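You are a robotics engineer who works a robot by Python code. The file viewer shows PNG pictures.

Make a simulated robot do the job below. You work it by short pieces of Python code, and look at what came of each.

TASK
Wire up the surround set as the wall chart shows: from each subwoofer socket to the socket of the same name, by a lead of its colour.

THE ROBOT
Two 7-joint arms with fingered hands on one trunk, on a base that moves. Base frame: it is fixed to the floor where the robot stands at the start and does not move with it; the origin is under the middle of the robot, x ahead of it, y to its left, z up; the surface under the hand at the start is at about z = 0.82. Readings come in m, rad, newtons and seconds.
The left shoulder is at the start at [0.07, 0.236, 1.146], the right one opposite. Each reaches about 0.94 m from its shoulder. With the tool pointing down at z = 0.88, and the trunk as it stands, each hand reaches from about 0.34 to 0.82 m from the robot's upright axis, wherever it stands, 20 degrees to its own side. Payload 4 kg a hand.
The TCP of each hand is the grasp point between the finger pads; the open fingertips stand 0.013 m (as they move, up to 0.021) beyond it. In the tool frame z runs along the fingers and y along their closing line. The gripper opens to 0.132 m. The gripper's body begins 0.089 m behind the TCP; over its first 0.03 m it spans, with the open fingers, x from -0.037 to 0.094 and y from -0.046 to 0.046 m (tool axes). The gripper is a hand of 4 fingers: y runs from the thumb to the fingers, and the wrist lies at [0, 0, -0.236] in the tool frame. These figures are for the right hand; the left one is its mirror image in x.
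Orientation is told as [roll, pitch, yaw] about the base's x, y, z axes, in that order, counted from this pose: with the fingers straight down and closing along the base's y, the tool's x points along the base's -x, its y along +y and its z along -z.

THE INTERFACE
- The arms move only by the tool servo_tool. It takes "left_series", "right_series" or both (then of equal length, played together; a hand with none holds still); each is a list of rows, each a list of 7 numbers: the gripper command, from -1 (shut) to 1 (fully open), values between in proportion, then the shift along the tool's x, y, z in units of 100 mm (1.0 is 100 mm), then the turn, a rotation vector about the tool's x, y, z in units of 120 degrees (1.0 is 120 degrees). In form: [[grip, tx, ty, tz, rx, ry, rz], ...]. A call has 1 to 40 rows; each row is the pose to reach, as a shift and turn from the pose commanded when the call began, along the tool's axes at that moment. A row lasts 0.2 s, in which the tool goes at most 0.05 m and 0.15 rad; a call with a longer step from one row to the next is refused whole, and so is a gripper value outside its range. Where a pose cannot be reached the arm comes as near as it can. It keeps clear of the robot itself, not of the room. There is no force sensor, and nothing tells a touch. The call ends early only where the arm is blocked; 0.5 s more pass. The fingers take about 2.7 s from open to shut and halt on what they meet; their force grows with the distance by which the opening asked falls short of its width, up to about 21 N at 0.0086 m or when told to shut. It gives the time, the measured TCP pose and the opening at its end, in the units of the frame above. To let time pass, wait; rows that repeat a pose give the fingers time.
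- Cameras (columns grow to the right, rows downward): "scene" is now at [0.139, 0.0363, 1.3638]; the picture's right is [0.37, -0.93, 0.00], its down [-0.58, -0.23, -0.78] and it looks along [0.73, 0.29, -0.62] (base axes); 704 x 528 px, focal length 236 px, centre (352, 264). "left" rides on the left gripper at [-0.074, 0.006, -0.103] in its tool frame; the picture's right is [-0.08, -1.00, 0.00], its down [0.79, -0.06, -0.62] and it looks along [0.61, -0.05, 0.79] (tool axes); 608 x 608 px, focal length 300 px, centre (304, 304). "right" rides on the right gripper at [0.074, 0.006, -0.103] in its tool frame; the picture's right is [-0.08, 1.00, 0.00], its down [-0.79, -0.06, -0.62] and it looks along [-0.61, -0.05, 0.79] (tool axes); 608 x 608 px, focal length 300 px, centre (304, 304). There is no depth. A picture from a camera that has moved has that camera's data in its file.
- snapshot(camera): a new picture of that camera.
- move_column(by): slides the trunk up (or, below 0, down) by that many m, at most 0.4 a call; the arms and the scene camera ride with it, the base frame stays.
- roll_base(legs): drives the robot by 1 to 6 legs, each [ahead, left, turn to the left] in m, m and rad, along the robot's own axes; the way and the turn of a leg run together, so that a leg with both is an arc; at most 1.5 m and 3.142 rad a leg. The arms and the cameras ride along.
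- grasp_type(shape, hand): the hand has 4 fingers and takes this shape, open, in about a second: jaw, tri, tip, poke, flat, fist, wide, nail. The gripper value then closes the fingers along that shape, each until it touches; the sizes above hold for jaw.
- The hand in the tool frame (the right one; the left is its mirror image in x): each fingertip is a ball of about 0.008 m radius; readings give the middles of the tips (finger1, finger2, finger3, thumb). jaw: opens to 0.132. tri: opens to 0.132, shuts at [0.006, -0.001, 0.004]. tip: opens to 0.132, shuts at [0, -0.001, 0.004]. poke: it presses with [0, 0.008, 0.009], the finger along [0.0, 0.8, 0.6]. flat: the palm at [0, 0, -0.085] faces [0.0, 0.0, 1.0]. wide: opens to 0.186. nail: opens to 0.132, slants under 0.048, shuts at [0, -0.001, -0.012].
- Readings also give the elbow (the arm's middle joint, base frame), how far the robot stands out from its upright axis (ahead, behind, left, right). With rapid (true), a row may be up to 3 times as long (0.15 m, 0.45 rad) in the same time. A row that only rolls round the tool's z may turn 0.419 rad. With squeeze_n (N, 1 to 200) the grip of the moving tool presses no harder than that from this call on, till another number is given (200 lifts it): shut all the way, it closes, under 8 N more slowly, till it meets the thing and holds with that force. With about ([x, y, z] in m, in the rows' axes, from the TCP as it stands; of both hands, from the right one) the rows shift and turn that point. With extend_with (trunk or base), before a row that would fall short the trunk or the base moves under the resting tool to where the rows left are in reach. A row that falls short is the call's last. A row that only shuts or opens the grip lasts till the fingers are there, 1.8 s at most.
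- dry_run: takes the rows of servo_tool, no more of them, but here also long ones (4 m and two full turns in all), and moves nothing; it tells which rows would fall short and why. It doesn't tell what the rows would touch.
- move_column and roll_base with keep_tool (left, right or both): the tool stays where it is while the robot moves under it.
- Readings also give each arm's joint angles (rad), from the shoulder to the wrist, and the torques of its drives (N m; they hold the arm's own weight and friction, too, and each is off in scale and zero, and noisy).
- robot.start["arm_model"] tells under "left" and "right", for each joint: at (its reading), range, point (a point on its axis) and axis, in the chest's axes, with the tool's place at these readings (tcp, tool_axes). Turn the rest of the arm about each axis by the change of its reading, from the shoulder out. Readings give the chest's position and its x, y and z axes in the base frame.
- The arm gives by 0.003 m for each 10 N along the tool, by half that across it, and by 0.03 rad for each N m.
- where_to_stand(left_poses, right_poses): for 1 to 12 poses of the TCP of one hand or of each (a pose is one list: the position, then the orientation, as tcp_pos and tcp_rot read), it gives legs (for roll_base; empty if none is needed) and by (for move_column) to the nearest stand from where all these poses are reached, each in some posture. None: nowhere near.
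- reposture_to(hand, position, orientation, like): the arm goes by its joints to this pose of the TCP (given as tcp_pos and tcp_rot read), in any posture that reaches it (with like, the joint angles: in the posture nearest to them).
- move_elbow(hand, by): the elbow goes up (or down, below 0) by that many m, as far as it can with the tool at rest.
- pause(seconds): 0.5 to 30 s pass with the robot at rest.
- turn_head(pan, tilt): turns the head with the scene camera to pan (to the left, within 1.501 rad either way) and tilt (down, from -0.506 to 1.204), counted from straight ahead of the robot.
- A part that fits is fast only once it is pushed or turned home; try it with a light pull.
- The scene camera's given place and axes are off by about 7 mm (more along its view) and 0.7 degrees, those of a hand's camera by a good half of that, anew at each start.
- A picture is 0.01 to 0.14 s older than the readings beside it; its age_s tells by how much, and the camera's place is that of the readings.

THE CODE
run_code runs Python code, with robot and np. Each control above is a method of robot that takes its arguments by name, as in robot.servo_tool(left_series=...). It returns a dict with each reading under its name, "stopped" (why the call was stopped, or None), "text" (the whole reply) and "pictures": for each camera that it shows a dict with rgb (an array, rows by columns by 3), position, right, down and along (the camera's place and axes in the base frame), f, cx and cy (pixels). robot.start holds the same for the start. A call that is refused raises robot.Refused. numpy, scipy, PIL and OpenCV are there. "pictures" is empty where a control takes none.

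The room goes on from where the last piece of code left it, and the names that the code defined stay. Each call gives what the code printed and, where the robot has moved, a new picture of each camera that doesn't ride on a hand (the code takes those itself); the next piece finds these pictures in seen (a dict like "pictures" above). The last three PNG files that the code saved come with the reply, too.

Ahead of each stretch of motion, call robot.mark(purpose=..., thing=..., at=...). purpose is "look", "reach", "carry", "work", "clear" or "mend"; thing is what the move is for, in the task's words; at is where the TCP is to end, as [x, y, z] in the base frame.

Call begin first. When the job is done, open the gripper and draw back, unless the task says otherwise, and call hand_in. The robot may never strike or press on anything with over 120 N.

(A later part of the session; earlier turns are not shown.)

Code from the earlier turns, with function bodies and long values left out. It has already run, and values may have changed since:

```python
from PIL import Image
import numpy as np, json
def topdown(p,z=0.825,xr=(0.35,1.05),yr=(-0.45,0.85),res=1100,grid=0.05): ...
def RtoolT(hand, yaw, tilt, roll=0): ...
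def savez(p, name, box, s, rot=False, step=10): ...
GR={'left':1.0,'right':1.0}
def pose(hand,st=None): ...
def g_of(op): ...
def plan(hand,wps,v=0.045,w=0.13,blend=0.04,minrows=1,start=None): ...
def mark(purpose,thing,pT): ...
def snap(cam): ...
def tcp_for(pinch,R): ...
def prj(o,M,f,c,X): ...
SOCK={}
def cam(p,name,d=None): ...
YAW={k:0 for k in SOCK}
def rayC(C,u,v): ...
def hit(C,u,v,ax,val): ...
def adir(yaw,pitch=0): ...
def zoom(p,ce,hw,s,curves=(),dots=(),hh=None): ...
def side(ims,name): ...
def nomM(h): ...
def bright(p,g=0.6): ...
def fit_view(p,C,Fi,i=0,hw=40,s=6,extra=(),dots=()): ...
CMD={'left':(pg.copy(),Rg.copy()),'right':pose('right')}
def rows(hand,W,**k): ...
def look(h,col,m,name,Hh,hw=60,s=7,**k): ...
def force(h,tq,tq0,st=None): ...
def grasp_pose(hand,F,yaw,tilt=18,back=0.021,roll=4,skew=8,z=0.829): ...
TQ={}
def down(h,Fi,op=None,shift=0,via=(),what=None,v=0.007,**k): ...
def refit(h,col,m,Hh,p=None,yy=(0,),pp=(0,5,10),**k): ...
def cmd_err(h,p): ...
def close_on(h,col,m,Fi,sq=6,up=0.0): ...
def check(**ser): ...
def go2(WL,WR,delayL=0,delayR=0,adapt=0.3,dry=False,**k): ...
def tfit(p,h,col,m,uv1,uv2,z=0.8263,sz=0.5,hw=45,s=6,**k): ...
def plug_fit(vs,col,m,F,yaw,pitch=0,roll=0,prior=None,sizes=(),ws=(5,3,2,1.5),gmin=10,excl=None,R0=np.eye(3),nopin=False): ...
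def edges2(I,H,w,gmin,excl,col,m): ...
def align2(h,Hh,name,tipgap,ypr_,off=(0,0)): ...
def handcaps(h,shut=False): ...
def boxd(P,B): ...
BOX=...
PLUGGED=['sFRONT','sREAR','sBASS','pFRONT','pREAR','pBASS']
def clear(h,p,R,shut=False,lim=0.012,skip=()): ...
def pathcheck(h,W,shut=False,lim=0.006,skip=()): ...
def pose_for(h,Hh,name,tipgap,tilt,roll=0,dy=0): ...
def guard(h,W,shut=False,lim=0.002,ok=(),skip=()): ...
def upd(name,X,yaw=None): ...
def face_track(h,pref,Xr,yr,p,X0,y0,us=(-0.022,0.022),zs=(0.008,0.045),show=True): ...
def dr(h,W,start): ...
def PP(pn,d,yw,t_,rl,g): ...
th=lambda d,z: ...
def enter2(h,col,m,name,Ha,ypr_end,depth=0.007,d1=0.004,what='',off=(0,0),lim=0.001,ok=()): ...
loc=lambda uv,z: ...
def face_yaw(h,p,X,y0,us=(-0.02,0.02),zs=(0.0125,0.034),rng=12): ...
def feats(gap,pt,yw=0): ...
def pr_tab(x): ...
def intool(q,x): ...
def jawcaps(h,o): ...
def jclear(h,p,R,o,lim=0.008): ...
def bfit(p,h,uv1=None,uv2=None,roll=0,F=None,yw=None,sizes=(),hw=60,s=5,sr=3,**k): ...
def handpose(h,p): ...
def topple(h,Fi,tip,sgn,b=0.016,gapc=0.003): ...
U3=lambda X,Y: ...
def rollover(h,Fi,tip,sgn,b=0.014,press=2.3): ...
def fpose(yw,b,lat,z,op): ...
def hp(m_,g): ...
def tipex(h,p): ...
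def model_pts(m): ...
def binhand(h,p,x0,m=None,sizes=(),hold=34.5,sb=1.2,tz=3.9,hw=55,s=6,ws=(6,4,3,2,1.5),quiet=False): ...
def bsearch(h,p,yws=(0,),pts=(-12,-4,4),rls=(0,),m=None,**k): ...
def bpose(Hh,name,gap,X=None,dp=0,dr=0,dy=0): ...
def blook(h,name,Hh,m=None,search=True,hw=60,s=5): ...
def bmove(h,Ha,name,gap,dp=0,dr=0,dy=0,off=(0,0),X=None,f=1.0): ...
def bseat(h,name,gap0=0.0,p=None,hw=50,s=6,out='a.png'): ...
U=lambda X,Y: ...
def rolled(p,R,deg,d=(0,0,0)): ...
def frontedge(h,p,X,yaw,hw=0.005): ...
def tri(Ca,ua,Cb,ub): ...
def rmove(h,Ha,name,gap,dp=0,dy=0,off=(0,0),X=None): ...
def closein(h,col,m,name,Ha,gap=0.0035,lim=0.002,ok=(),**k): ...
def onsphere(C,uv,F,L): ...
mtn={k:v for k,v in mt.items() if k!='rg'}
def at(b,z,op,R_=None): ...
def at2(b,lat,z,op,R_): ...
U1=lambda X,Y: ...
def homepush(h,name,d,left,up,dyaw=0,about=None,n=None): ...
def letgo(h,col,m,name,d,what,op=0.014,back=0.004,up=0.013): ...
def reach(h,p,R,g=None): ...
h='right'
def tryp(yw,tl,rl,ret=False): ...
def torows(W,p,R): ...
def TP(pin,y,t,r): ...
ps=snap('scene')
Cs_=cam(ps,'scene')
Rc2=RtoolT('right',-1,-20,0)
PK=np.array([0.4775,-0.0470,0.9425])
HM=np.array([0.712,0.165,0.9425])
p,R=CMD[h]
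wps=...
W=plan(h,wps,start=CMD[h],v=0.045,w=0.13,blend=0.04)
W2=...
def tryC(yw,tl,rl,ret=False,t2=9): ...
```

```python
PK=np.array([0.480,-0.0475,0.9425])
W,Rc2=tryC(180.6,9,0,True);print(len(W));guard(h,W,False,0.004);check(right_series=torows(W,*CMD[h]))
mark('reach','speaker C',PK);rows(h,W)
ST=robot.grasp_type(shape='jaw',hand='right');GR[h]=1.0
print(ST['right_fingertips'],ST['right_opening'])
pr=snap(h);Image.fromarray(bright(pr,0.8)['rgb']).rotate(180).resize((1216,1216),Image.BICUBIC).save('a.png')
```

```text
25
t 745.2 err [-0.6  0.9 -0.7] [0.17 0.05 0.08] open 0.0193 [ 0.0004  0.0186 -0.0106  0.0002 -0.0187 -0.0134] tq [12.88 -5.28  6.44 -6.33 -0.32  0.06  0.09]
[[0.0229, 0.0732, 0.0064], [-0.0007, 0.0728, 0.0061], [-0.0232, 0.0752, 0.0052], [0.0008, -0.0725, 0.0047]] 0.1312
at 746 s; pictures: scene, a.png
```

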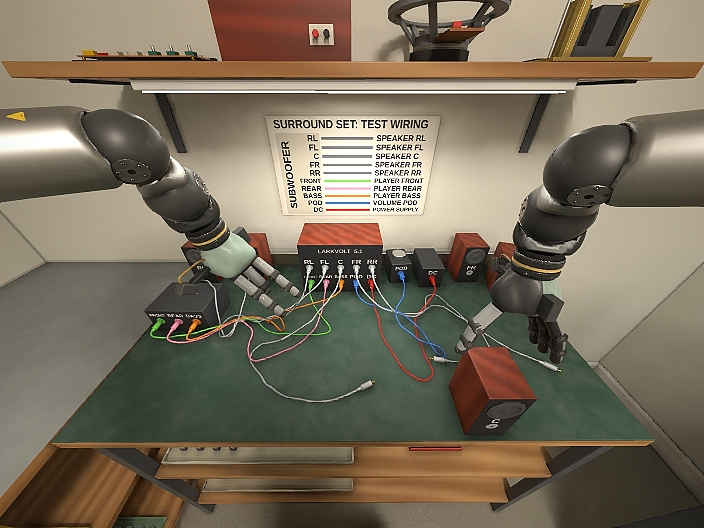

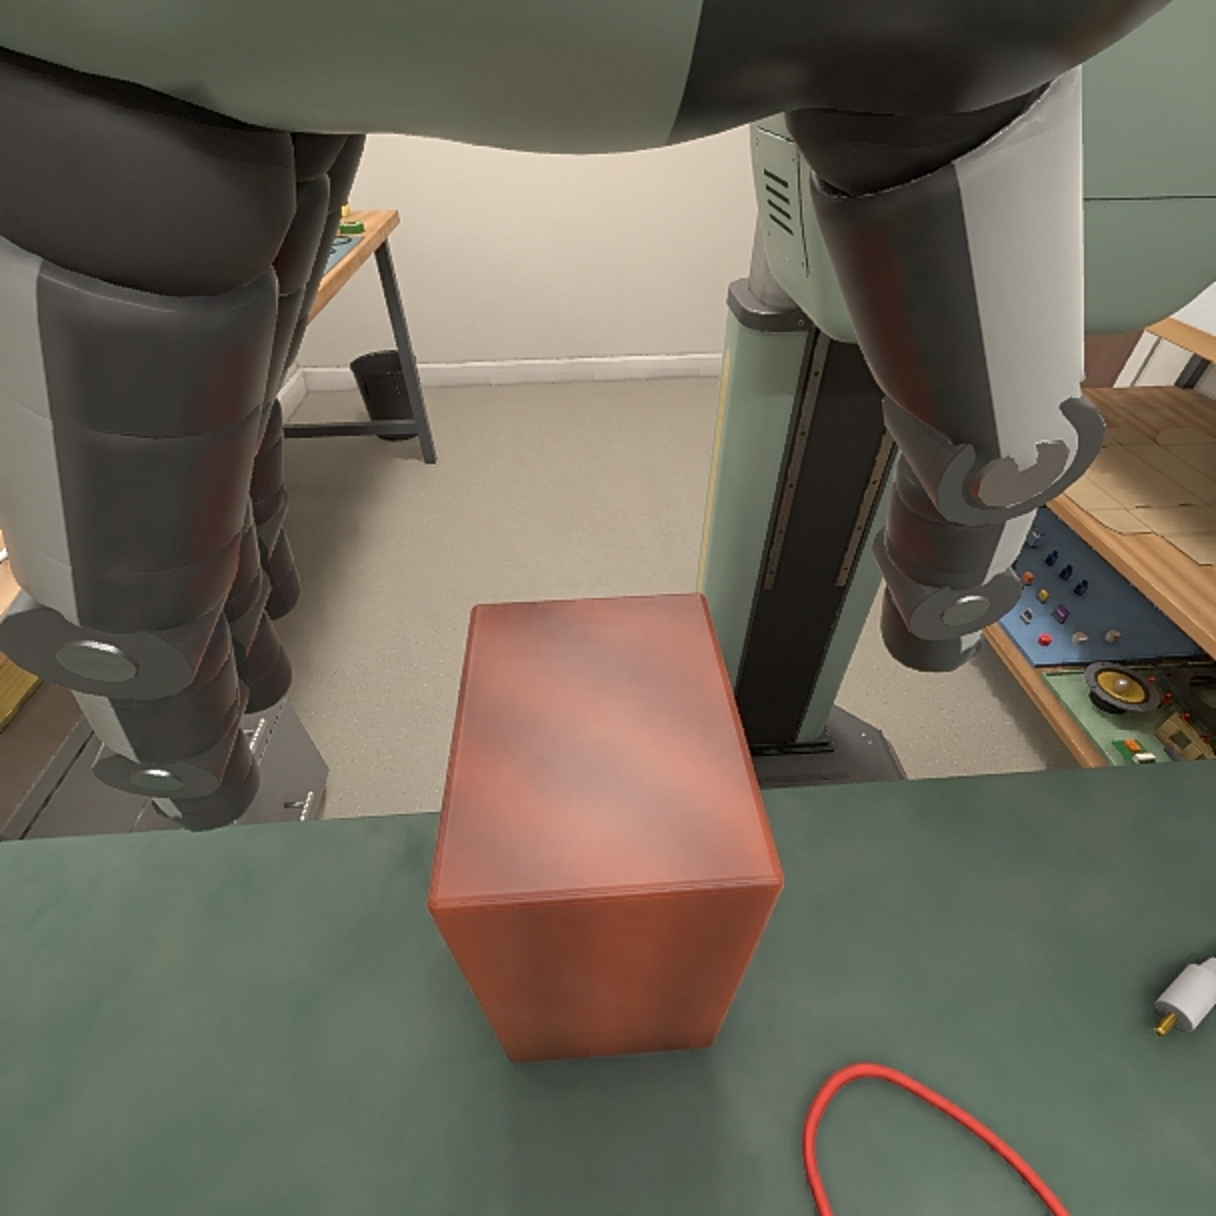

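```python
C=cam(pr,h);Q=np.array([hit(C,*U(*q),2,0.968) for q in [(472,605),(706,593),(784,882),(429,908)]]);print(Q.round(4),Q.mean(0))
d=(Q[3]-Q[0]+Q[2]-Q[1]);yC=np.degrees(np.arctan2(d[1],d[0]));print('yaw',yC)
Rc2=RtoolT(h,180+yC,9,0);PK=np.r_[Q.mean(0)[:2]+[0.002,-0.0008],0.9425];e=cmd_err(h,pr);print(e)
W=plan(h,[(PK+[0.002,0,0.03],Rc2,g_of(0.108)),(PK,Rc2,g_of(0.10))],start=CMD[h],v=0.025,blend=0.01)
print([jclear(h,w[0],w[1],(w[2]+1)*0.066,0.005) for w in W])
rows(h,W+[(PK,Rc2,g_of(0.06)),(PK,Rc2,g_of(0.06))],squeeze_n=200)
print(ST['right_fingertips']);ps=snap('scene');topdown(ps,xr=(0.55,0.95),yr=(-0.05,0.4),res=2400,grid=0.025).save('a.png')
```

```text
[[ 0.4273 -0.087   0.968 ]
 [ 0.4274 -0.0068  0.968 ]
 [ 0.5259 -0.0074  0.968 ]
 [ 0.5259 -0.0866  0.968 ]] [ 0.4766 -0.047   0.968 ]
yaw -0.07288112227262512
[ 0.0013 -0.001   0.0006]
[{}, {}, {}, {}, {}, {}]
t 749.4 err [ 0.2 -2.  -2.6] [-0.06  0.05  0.33] open 0.074 [-0.0001  0.0433  0.0053 -0.0005 -0.0478  0.0039] tq [13.14 -5.14  7.4  -4.54  0.39  0.24  0.1 ]
[[0.0229, 0.0445, 0.0055], [-0.0001, 0.0433, 0.0053], [-0.023, 0.0438, 0.0051], [-0.0005, -0.0478, 0.0039]]
at 749 s; pictures: scene, a.png
```

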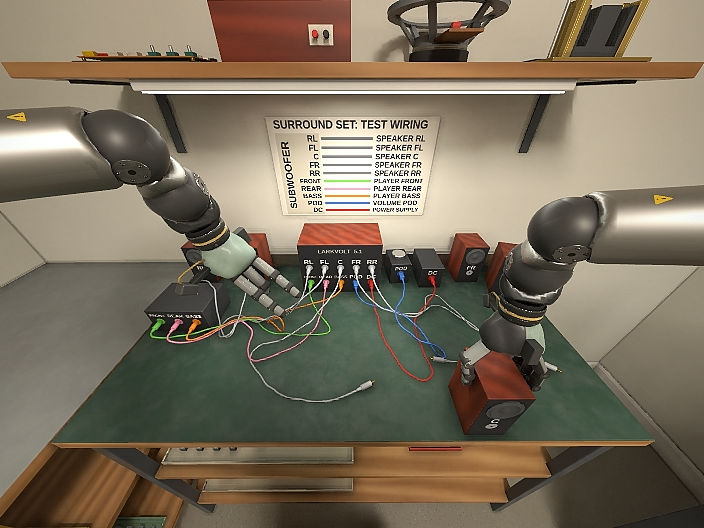

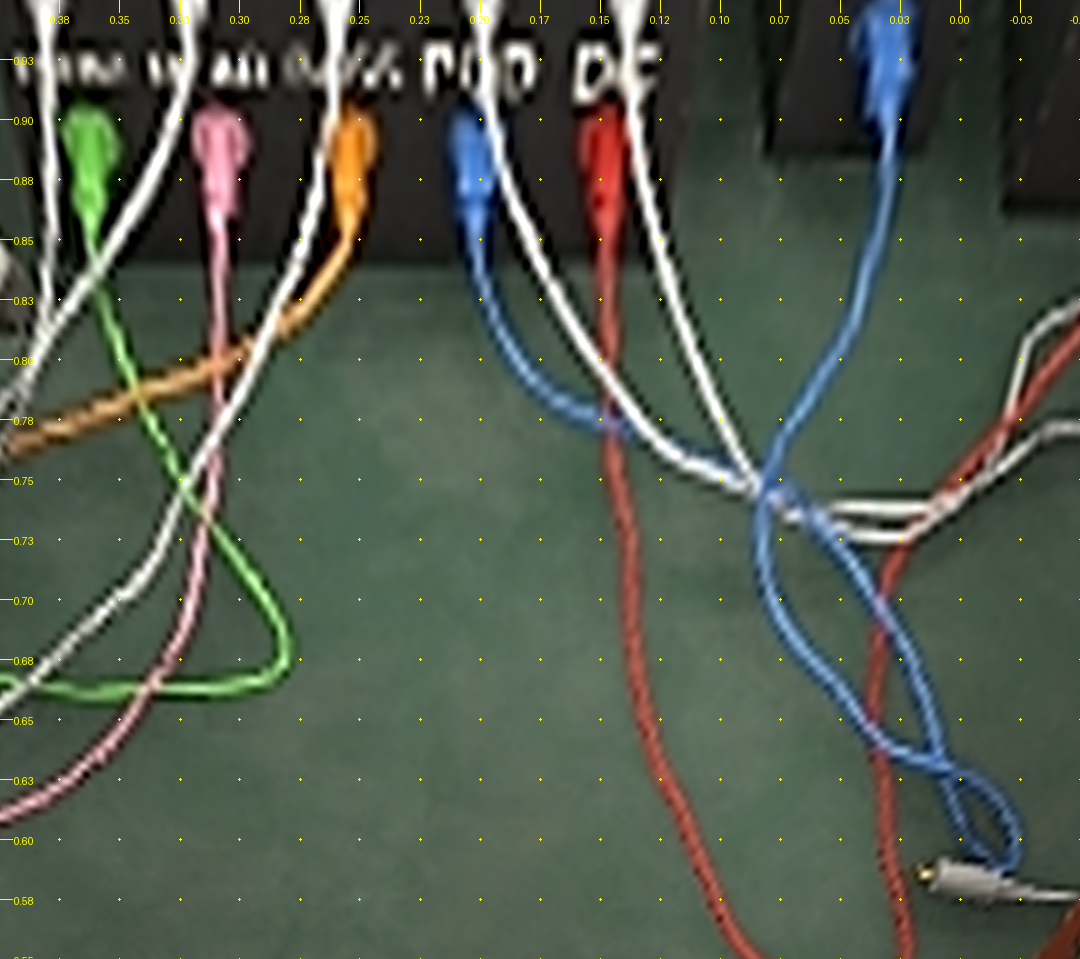

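```python
C_GRIP=pose(h);print(C_GRIP[0]);C_OFF=np.r_[Q.mean(0)[:2]-C_GRIP[0][:2],0];print(C_OFF)
p,R=CMD[h];R=RtoolT(h,180,9,0);g=GR[h]
W=plan(h,[(p+[0.002,0.002,0.028],R,g),((0.60,0.11,0.972),R),((0.675,0.192,0.970),R),((0.684,0.194,0.952),R)],start=CMD[h],v=0.028,blend=0.02)
print(len(W));check(right_series=torows(W,*CMD[h]));mark('carry','speaker C',(0.715,0.163,0.94));rows(h,W)
ps=snap('scene');pl=snap('left');savez(ps,'a.png',(320,260,440,370),8)
Image.fromarray(bright(pl,0.8)['rgb']).rotate(180).resize((1216,1216),Image.BICUBIC).save('b.png')
```

```text
[ 0.4788 -0.0498  0.9399]
[-0.0022  0.0028  0.    ]
15
t 753.6 err [ 0.   0.1 -1.3] [-0.06  0.05  0.26] open 0.0734 [ 0.0001  0.0428  0.0047  0.0005 -0.0488  0.0045] tq [26.36  5.95  5.74 -8.79 -0.34  0.17  0.1 ]
at 754 s; pictures: scene, a.png, b.png
```

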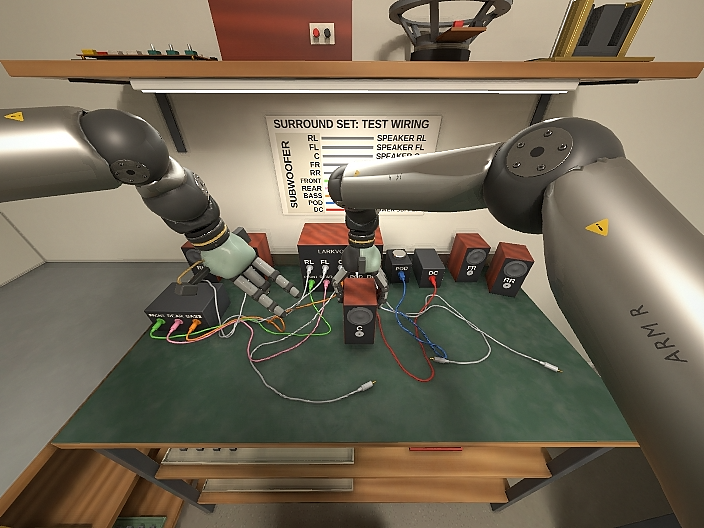

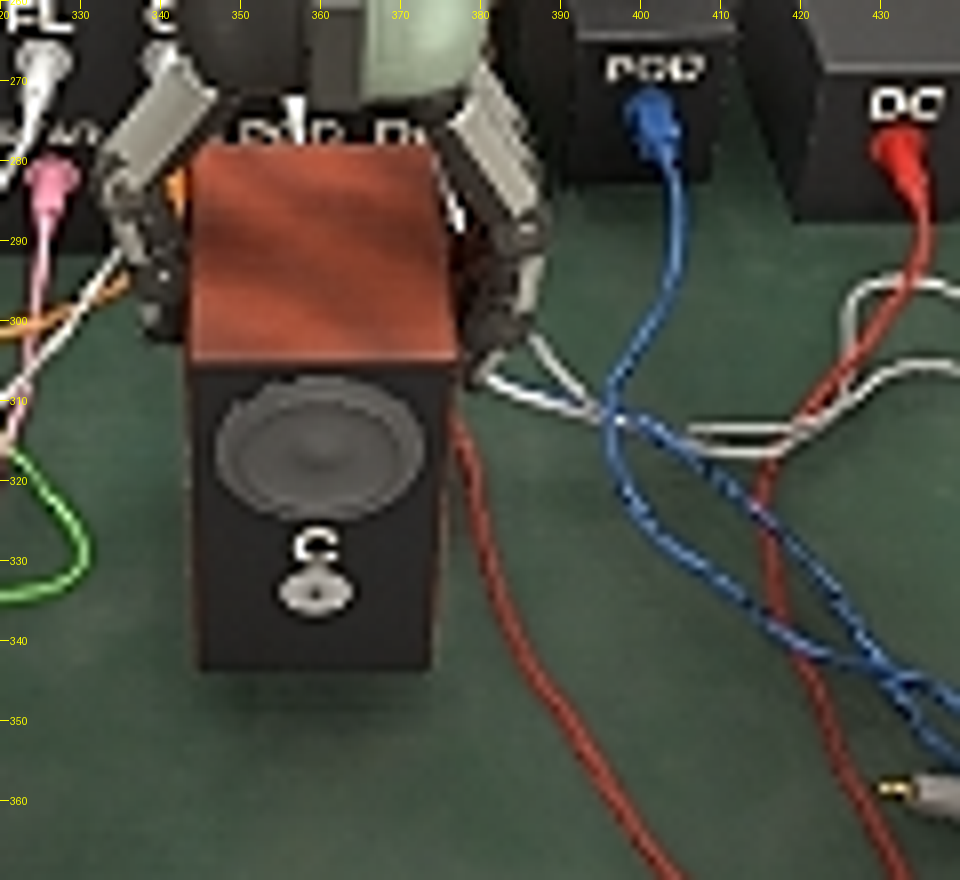

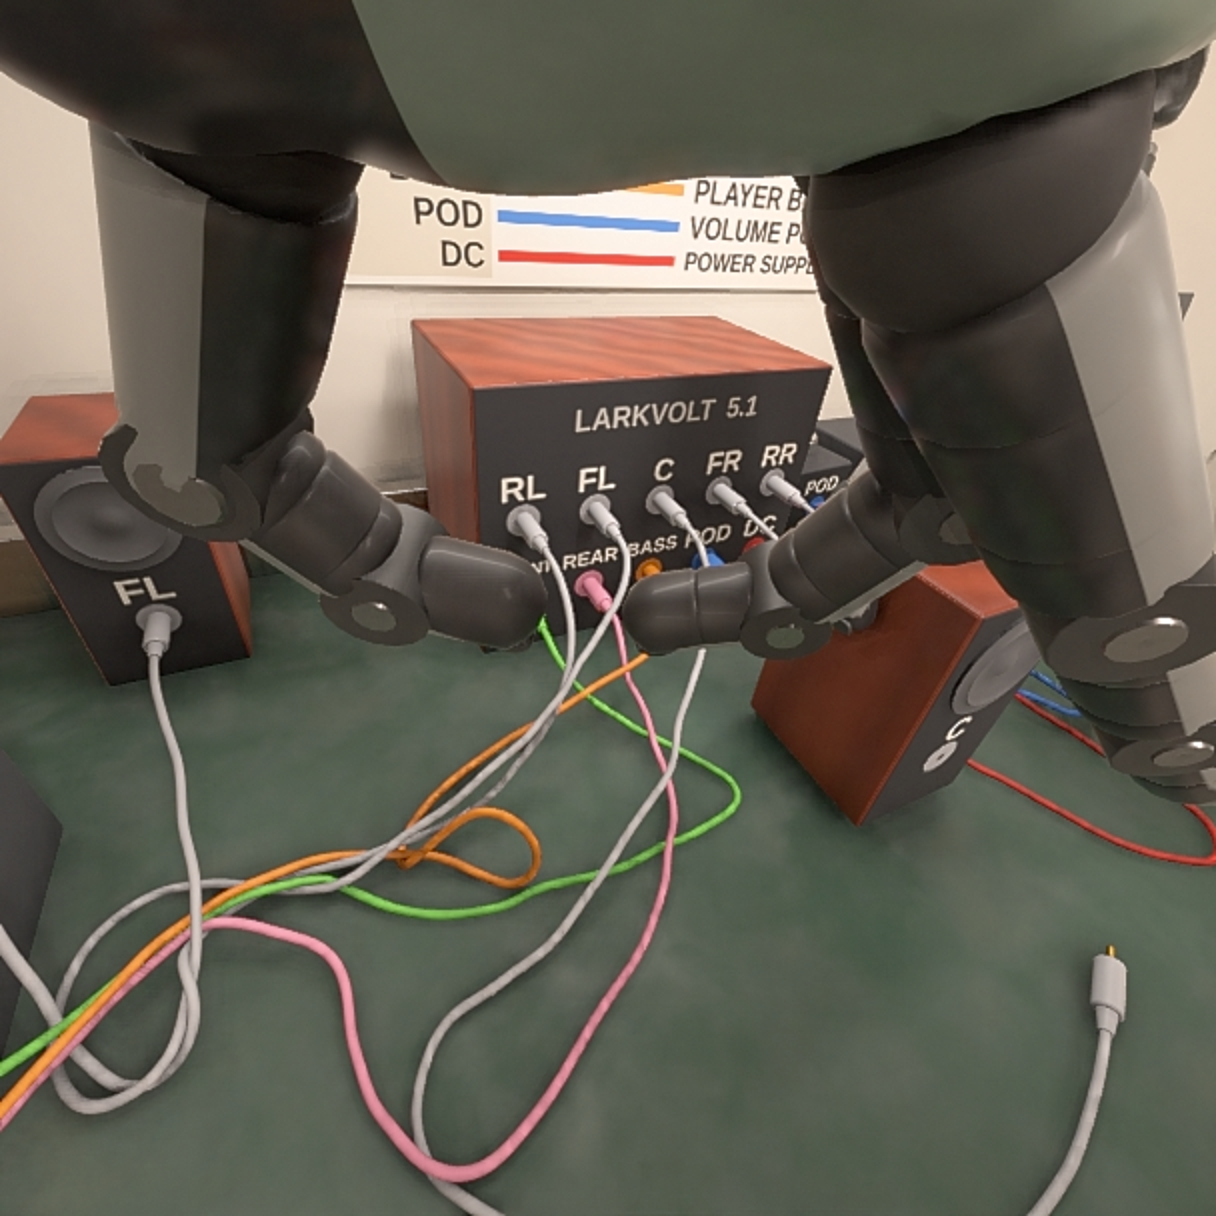

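```python
def tri(vs):
    A=np.zeros((3,3));b=np.zeros(3)
    for C_,uv in vs:
        o,d=rayC(C_,*uv);d=d/np.linalg.norm(d);M_=np.eye(3)-np.outer(d,d);A+=M_;b+=M_@o
    return np.linalg.solve(A,b)
Cs_=cam(ps,'scene');Cl=cam(pl,'left')
print('FLB',tri([(Cs_,(344.8,343.8)),(Cl,U(858,824))]),'FLT',tri([(Cs_,(343.2,305)),(Cl,U(982,617))]),'sock',tri([(Cs_,(359.5,334)),(Cl,U(940,757))]))
print('RLB',hit(Cl,*U(752,707),1,0.2365),'FLB',hit(Cl,*U(858,824),1,0.2365),pose(h)[0])
```

```text
FLB [0.6339 0.2374 0.8316] FLT [0.633  0.2387 0.9779] sock [0.6323 0.199  0.8736]
RLB [0.7299 0.2365 0.8283] FLB [0.6342 0.2365 0.8304] [0.684  0.1941 0.9507]
at 754 s; pictures: none, as the robot has not moved
```

```python
p,R=CMD[h];g=GR[h]
W=plan(h,[((0.685,0.194,0.9417),R,g),((0.716,0.160,0.9417),R)],start=CMD[h],v=0.008,blend=0.002)
W+=[(np.array([0.716,0.160,0.9395]),R,g)]
print(len(W));check(right_series=torows(W,*CMD[h]));TQ[h]=np.array(ST[h+'_joint torques']);rows(h,W);print(force(h,ST[h+'_joint torques'],TQ[h]),pose(h)[0])
ps=snap('scene');pl=snap('left');savez(ps,'a.png',(330,255,440,365),8)
zoom(bright(pl,0.8),(170,270),130,4).save('b.png')
```

```text
10
t 755.8 err [-1.7  2.   2.4] [0.06 0.05 0.29] open 0.0733 [ 0.0001  0.0428  0.0047  0.0005 -0.0488  0.0045] tq [25.07  5.3   3.05 -8.67 -0.37 -0.19  0.08]
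[ 0.8 -1.6 -3. ] [0.7143 0.162  0.9419]
at 756 s; pictures: scene, a.png, b.png
```

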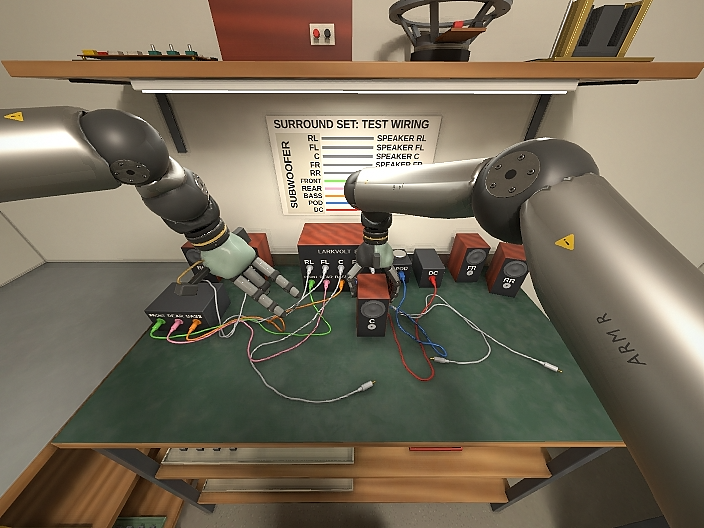

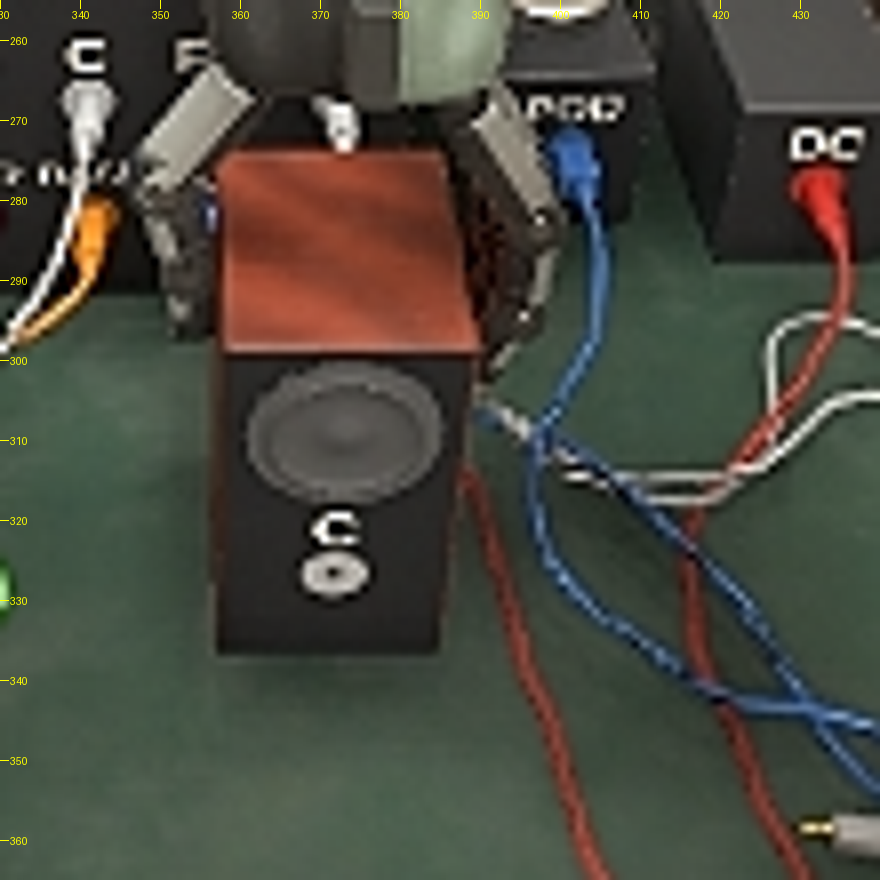

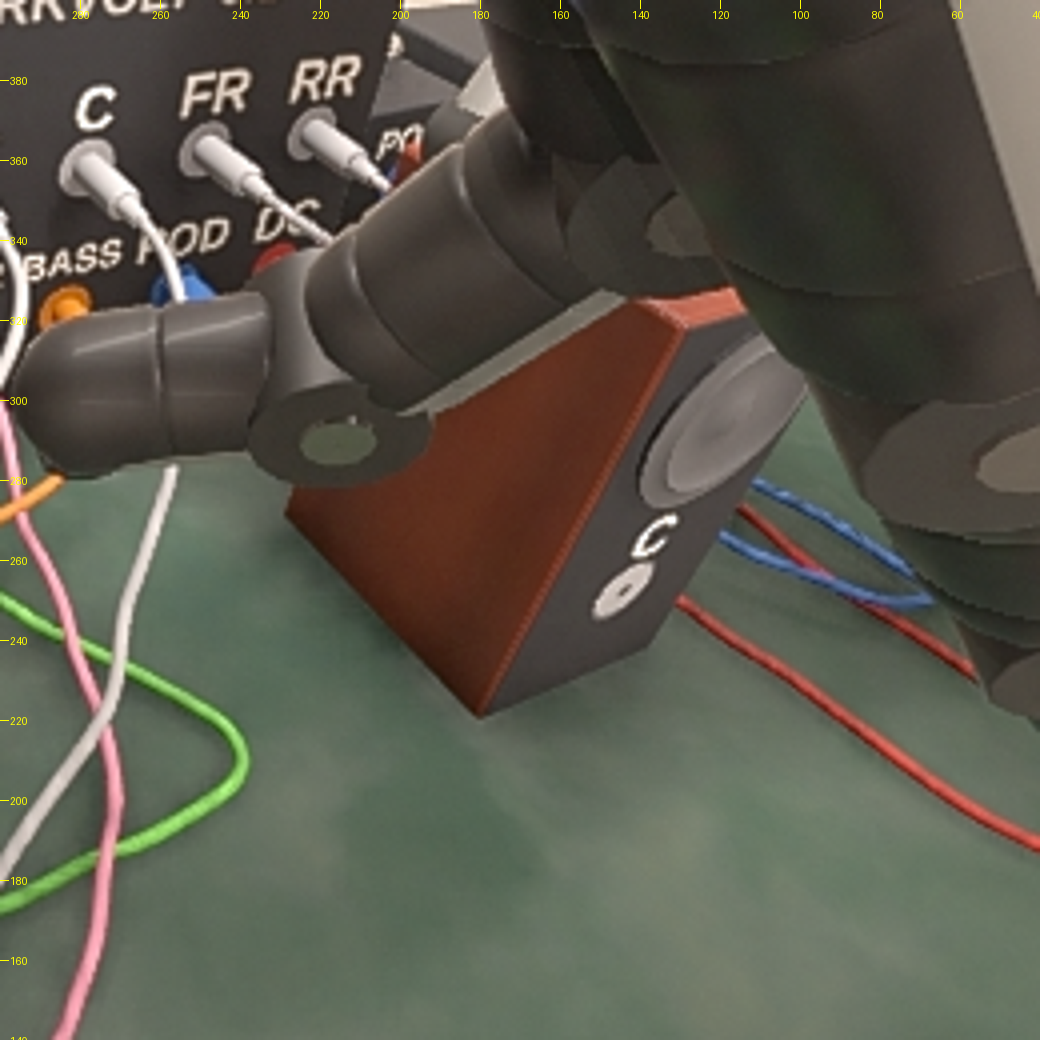

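```python
Cs_=cam(ps,'scene');Cl=cam(pl,'left')
FLB=tri([(Cs_,(357,336.8)),(Cl,(180,221))]);FRB=tri([(Cs_,(385,336.5)),(Cl,(138.5,238))]);FLT=tri([(Cs_,(357.8,298.7)),(Cl,(129.5,318))]);SK=tri([(Cs_,(371.7,326.5)),(Cl,(144.3,252.3))])
print(FLB,FRB,FLT,SK,hit(Cl,228.8,271.5,2,0.82),hit(Cl,180,221,2,0.82))
SOCK['C']=np.array([SK[0],SK[1],0.865]);YAW['C']=0.0
BOX['Cs']=((SK[0],SK[1]),0,0.1,0.079,0.968)
h='left';F3b=tfit(pl,'left','grey',mtn,U(1110,962),U(1107,1012),hw=30,s=10);F3b['im'].save('a.png')
```

```text
[0.6632 0.2039 0.8231] [0.6645 0.1253 0.8207] [0.6649 0.2041 0.9677] [0.6632 0.165  0.8652] [0.7624 0.2023 0.82  ] [0.6649 0.2009 0.82  ]
grey [529.3 172.  826.3 -63.8  -0.7  -0. ] 82 88
at 756 s; pictures: a.png
```

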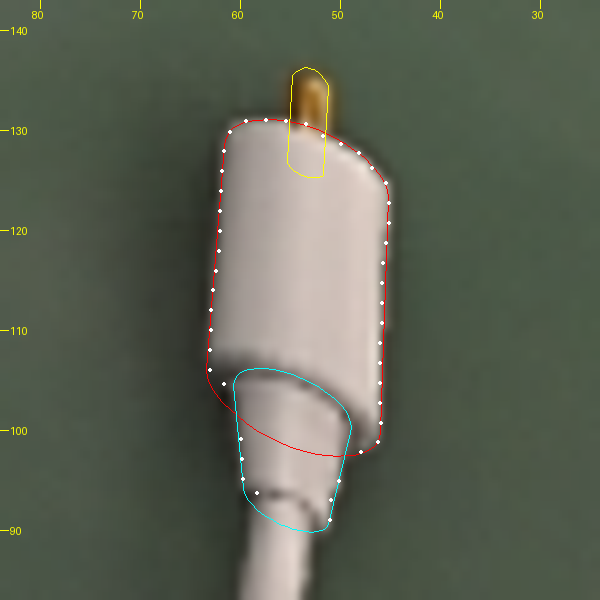

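```python
h='left';pg,Rg=grasp_pose(h,F3b['F'],F3b['x'][3],tilt=22,back=0.035,roll=7,skew=0,z=0.8298)
W=plan(h,[(pg+[-0.005,0.04,0.10],Rg,g_of(0.014)),(pg+[0,0,0.03],Rg)],start=CMD[h],v=0.04,blend=0.04);guard(h,W,False,0.004);check(left_series=torows(W+[(pg,Rg,-1)],*CMD[h]))
mark('reach','grey lead for C',pg);rows(h,W)
pl=snap(h);C=cam(pl,h)
Fi=tfit(pl,h,'grey',mtn,prj(*C,F3b['F'])[0],prj(*C,F3b['F']-adir(F3b['x'][3])*0.026)[0]);side([Fi['im'],zoom(bright(pl,0.8),(304,280),140,2)],'a.png')
```

```text
t 758.2 err [-1.4 -1.8  1.6] [-0.06  0.11 -0.02] open 0.015 [-0.0009  0.015  -0.0111  0.0003 -0.0169 -0.0125] tq [17.25 -0.06  8.37 -2.09  0.86 -0.15  0.09]
grey [529.7 171.1 826.1 -63.6  -0.3   0. ] 119 124
at 758 s; pictures: scene, a.png
```

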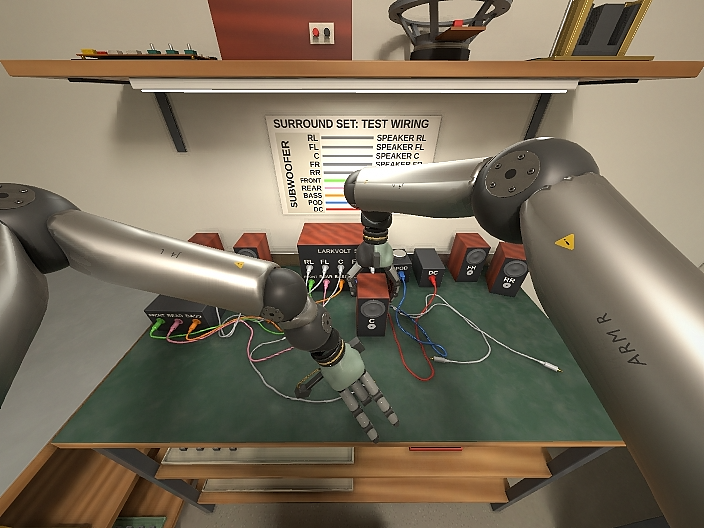

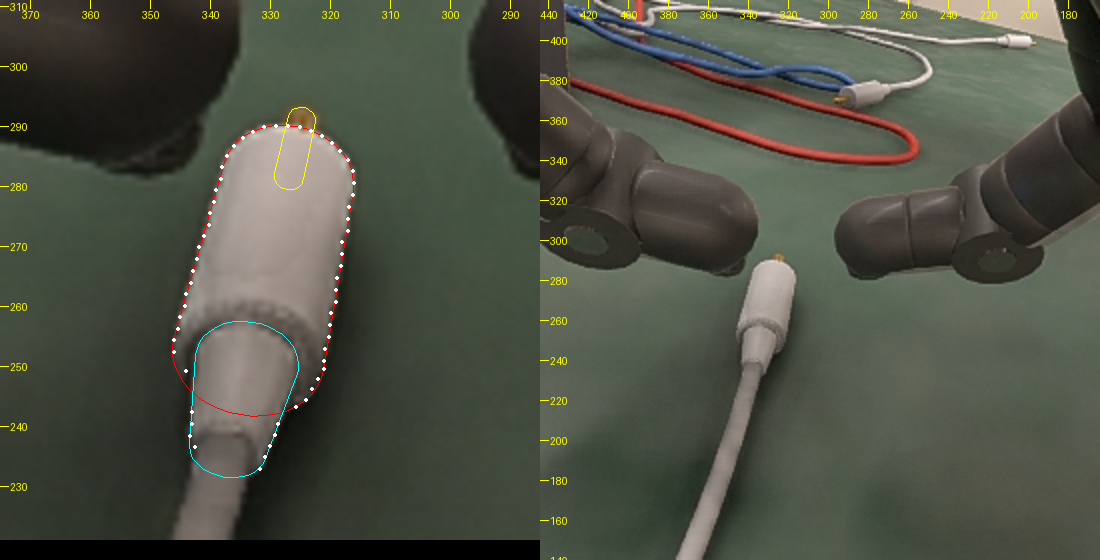

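```python
down(h,Fi,op=0.012,tilt=22,back=0.036,roll=7,skew=0,z=0.8298)
def atplug(h,Fi,m=None):
    p=snap(h);tips,ex=tipex(h,p)
    F=plug_fit([(p,cam(p,h))],'grey',m or mtn,np.r_[Fi['F'][:2],0.8263],Fi['x'][3],excl=ex,prior=lambda x:[(x[2]-826.3)/0.5,x[4]/4,x[5]],ws=(5,4,3,2,1.5));F['pic']=p
    F['o']=(tips-F['F'])@F['R']*1000;print(F['x'].round(1),F['n'],F['N'],F['o'].round(1),'mid',F['o'].mean(0).round(1))
    side([fit_view(p,cam(p,h),F,0,45,6),zoom(bright(p,0.8),(304,300),90,4)],'a.png');return F
F3=atplug(h,Fi)
```

```text
err [ 0.9 -0.6  2.9] [-0.01 -0.11 -0.23] tq [16.46 -1.23  7.13 -0.32  0.71  0.18  0.11]
  tips z [0.834  0.8331 0.853  0.832 ]
[529.9 171.6 826.1 -63.5  -0.4   0. ] 106 107 [[-38.  -15.2   5.4]
 [-37.2  15.6   4.3]] mid [-37.6   0.2   4.9]
at 760 s; pictures: scene, a.png
```

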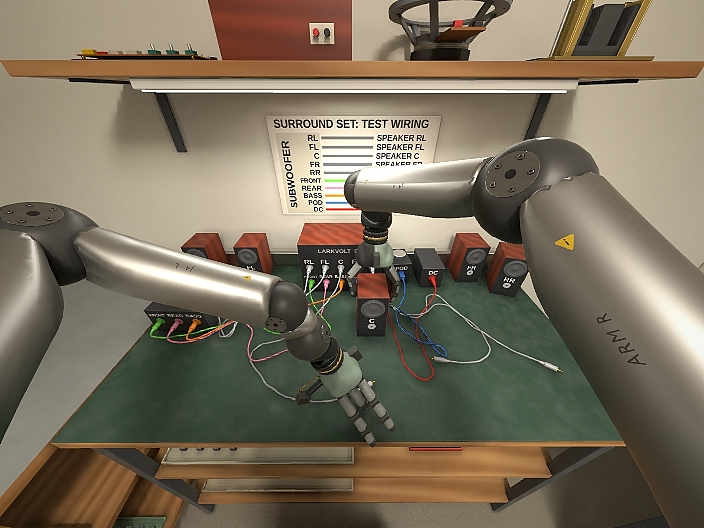

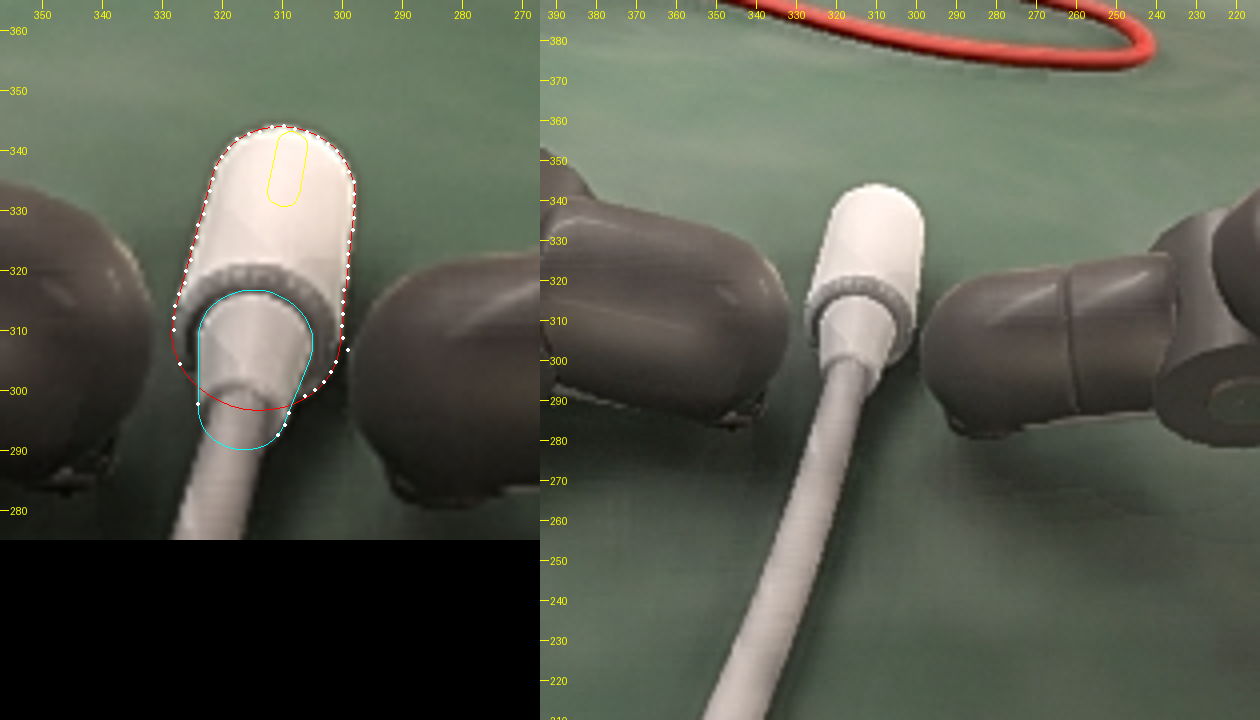

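```python
p,R=CMD[h];q=p+adir(F3['x'][3])*0.0024+[0,0,-0.0003]
rows(h,[(q,R,GR[h])])
H3=close_on(h,'grey',mtn,F3,sq=8)
```

```text
t 760.4 err [0.8 0.  2.1] [ 0.02 -0.15 -0.32] open 0.0139 [-0.0009  0.015  -0.0111  0.0006 -0.0157 -0.0133] tq [16.11 -1.19  7.17 -1.04  0.89  0.04 -0.02]
t 761.7 err [ 0.7 -1.1  2. ] [-0.01 -0.11 -0.34] open 0.0016 [-0.0005  0.0084 -0.0099 -0.0002 -0.011  -0.0136] tq [16.78 -0.4   7.07 -0.3   0.61  0.33  0.07]
inhand [ 30.2  -0.2  -3.9  -2.  -20.5   0. ] b 33.6 tips off [0.4 3.9] 56 57 sd [0.2  0.05 0.2  0.35 0.27]
at 762 s; pictures: scene, a.png
```

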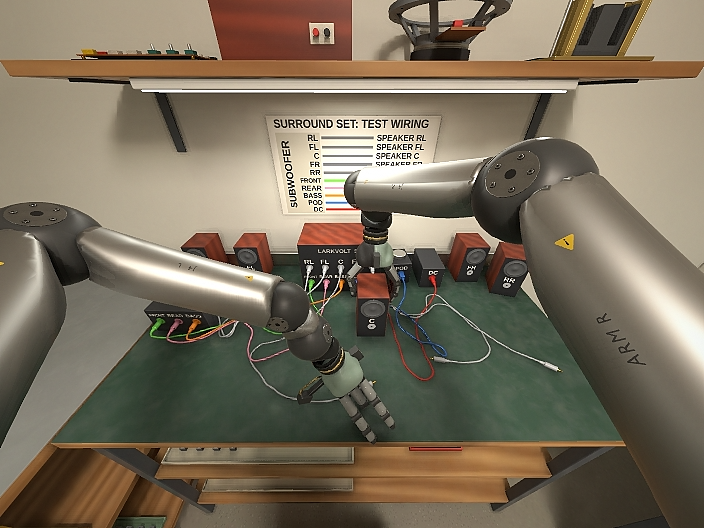

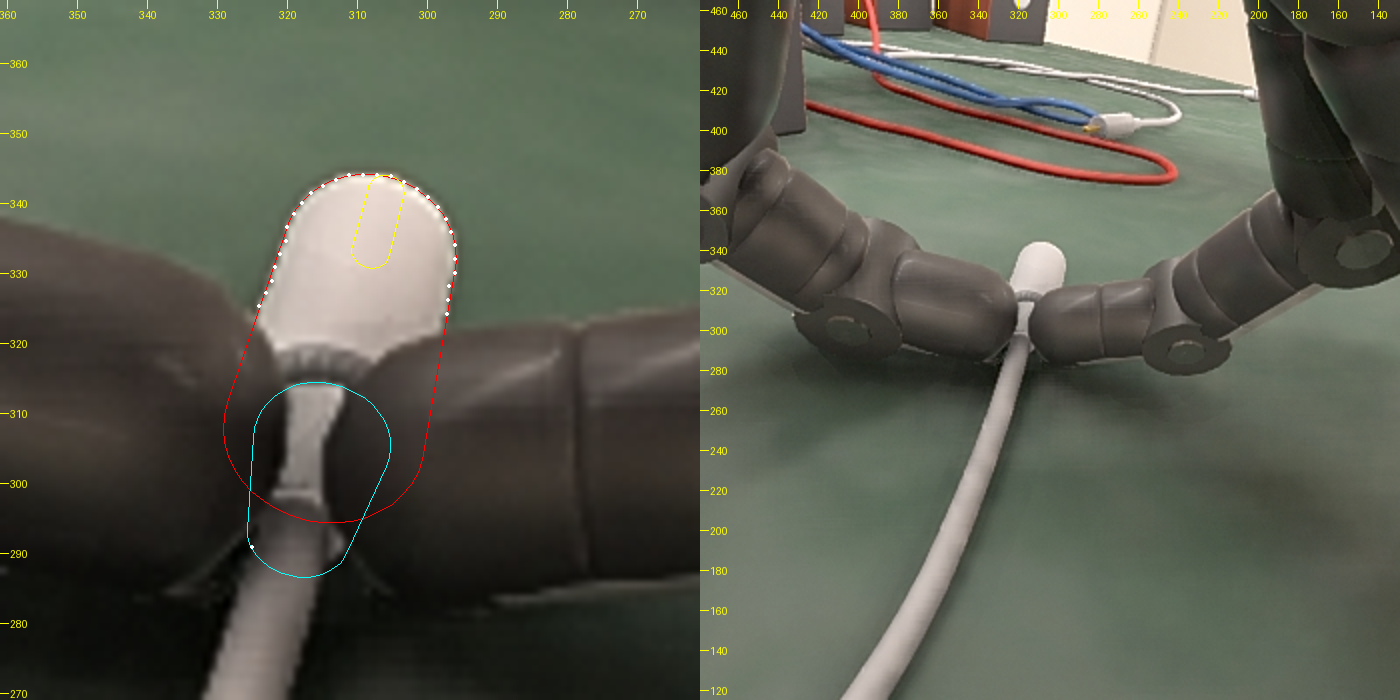

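```python
name='C';p,R=CMD[h]
R1=RtoolT(h,0,15,-6);p1=tcp_for(SOCK[name]+[-0.057,0,0.003],R1)
WL=plan(h,[(p+[0,0,0.028],R,-1),(p1+[-0.035,0.006,0.004],RtoolT(h,-12,16,-6)),(p1,R1)],start=CMD[h],v=0.025,w=0.12,blend=0.02);guard(h,WL,True,0.003)
pR,RR=CMD['right'];WR=[(pR+[0,0,-0.001*i],RR,GR['right']) for i in (1,2,3,3.5)]
tqR=np.array(ST['right_joint torques'])
mark('carry','grey lead to speaker C',p1)
go2(WL,WR,delayR=len(WL)-5,adapt=0,squeeze_n=200);print(force('right',ST['right_joint torques'],tqR))
Ha=look(h,'grey',mtn,name,refit(h,'grey',mtn,H3,pp=(0,6,12,18)),ws=(3,2,1.5))
zoom(bright(Ha['pic'],0.8),(304,304),300,2).save('b.png')
```

```text
left t 764.5 p [0.6095 0.1611 0.8573] open 0.0 q [ 1.9   0.09 -1.92  1.76 -1.12 -0.01  1.7 ] elb [0.49 0.46 1.26] stopped None
  err [ 0.6 -0.7 -0.1] [ 0.03 -0.15  0.19] tq [20.17  1.76  8.65 -2.37  0.23 -0.32  0.08]
right t 764.5 p [0.7156 0.1611 0.9406] open 0.0726 q [ 2.07 -0.1  -2.46  1.   -1.12  1.04 -2.12] elb [0.47 0.04 1.29] stopped None
  err [-0.4  1.1  4.6] [ 0.23 -0.06  0.33] tq [22.81  5.78  1.11 -8.12 -0.6  -0.96  0.07]
[ 0.8 -2.  -4.7]
inhand [ 30.7  -0.6  -3.1  -3.5 -17.9   0. ] b 33.7 tips off [-0.2  3.9] 63 63 sd [0.19 0.05 0.19 0.35 0.28]
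inhand [ 30.7  -0.6  -3.1  -3.5 -17.9   0.1] b 33.7 tips off [-0.2  3.9] 63 63 sd [0.19 0.05 0.19 0.35 0.28]
ring [0.6636 0.1661 0.864 ] share 0.89 | tip->hole by size [13.5  3.5  3.1] by plane [13.1  3.5  3.3] plug yaw/pitch [-3.4 -2.5]
at 765 s; pictures: scene, a.png, b.png
```

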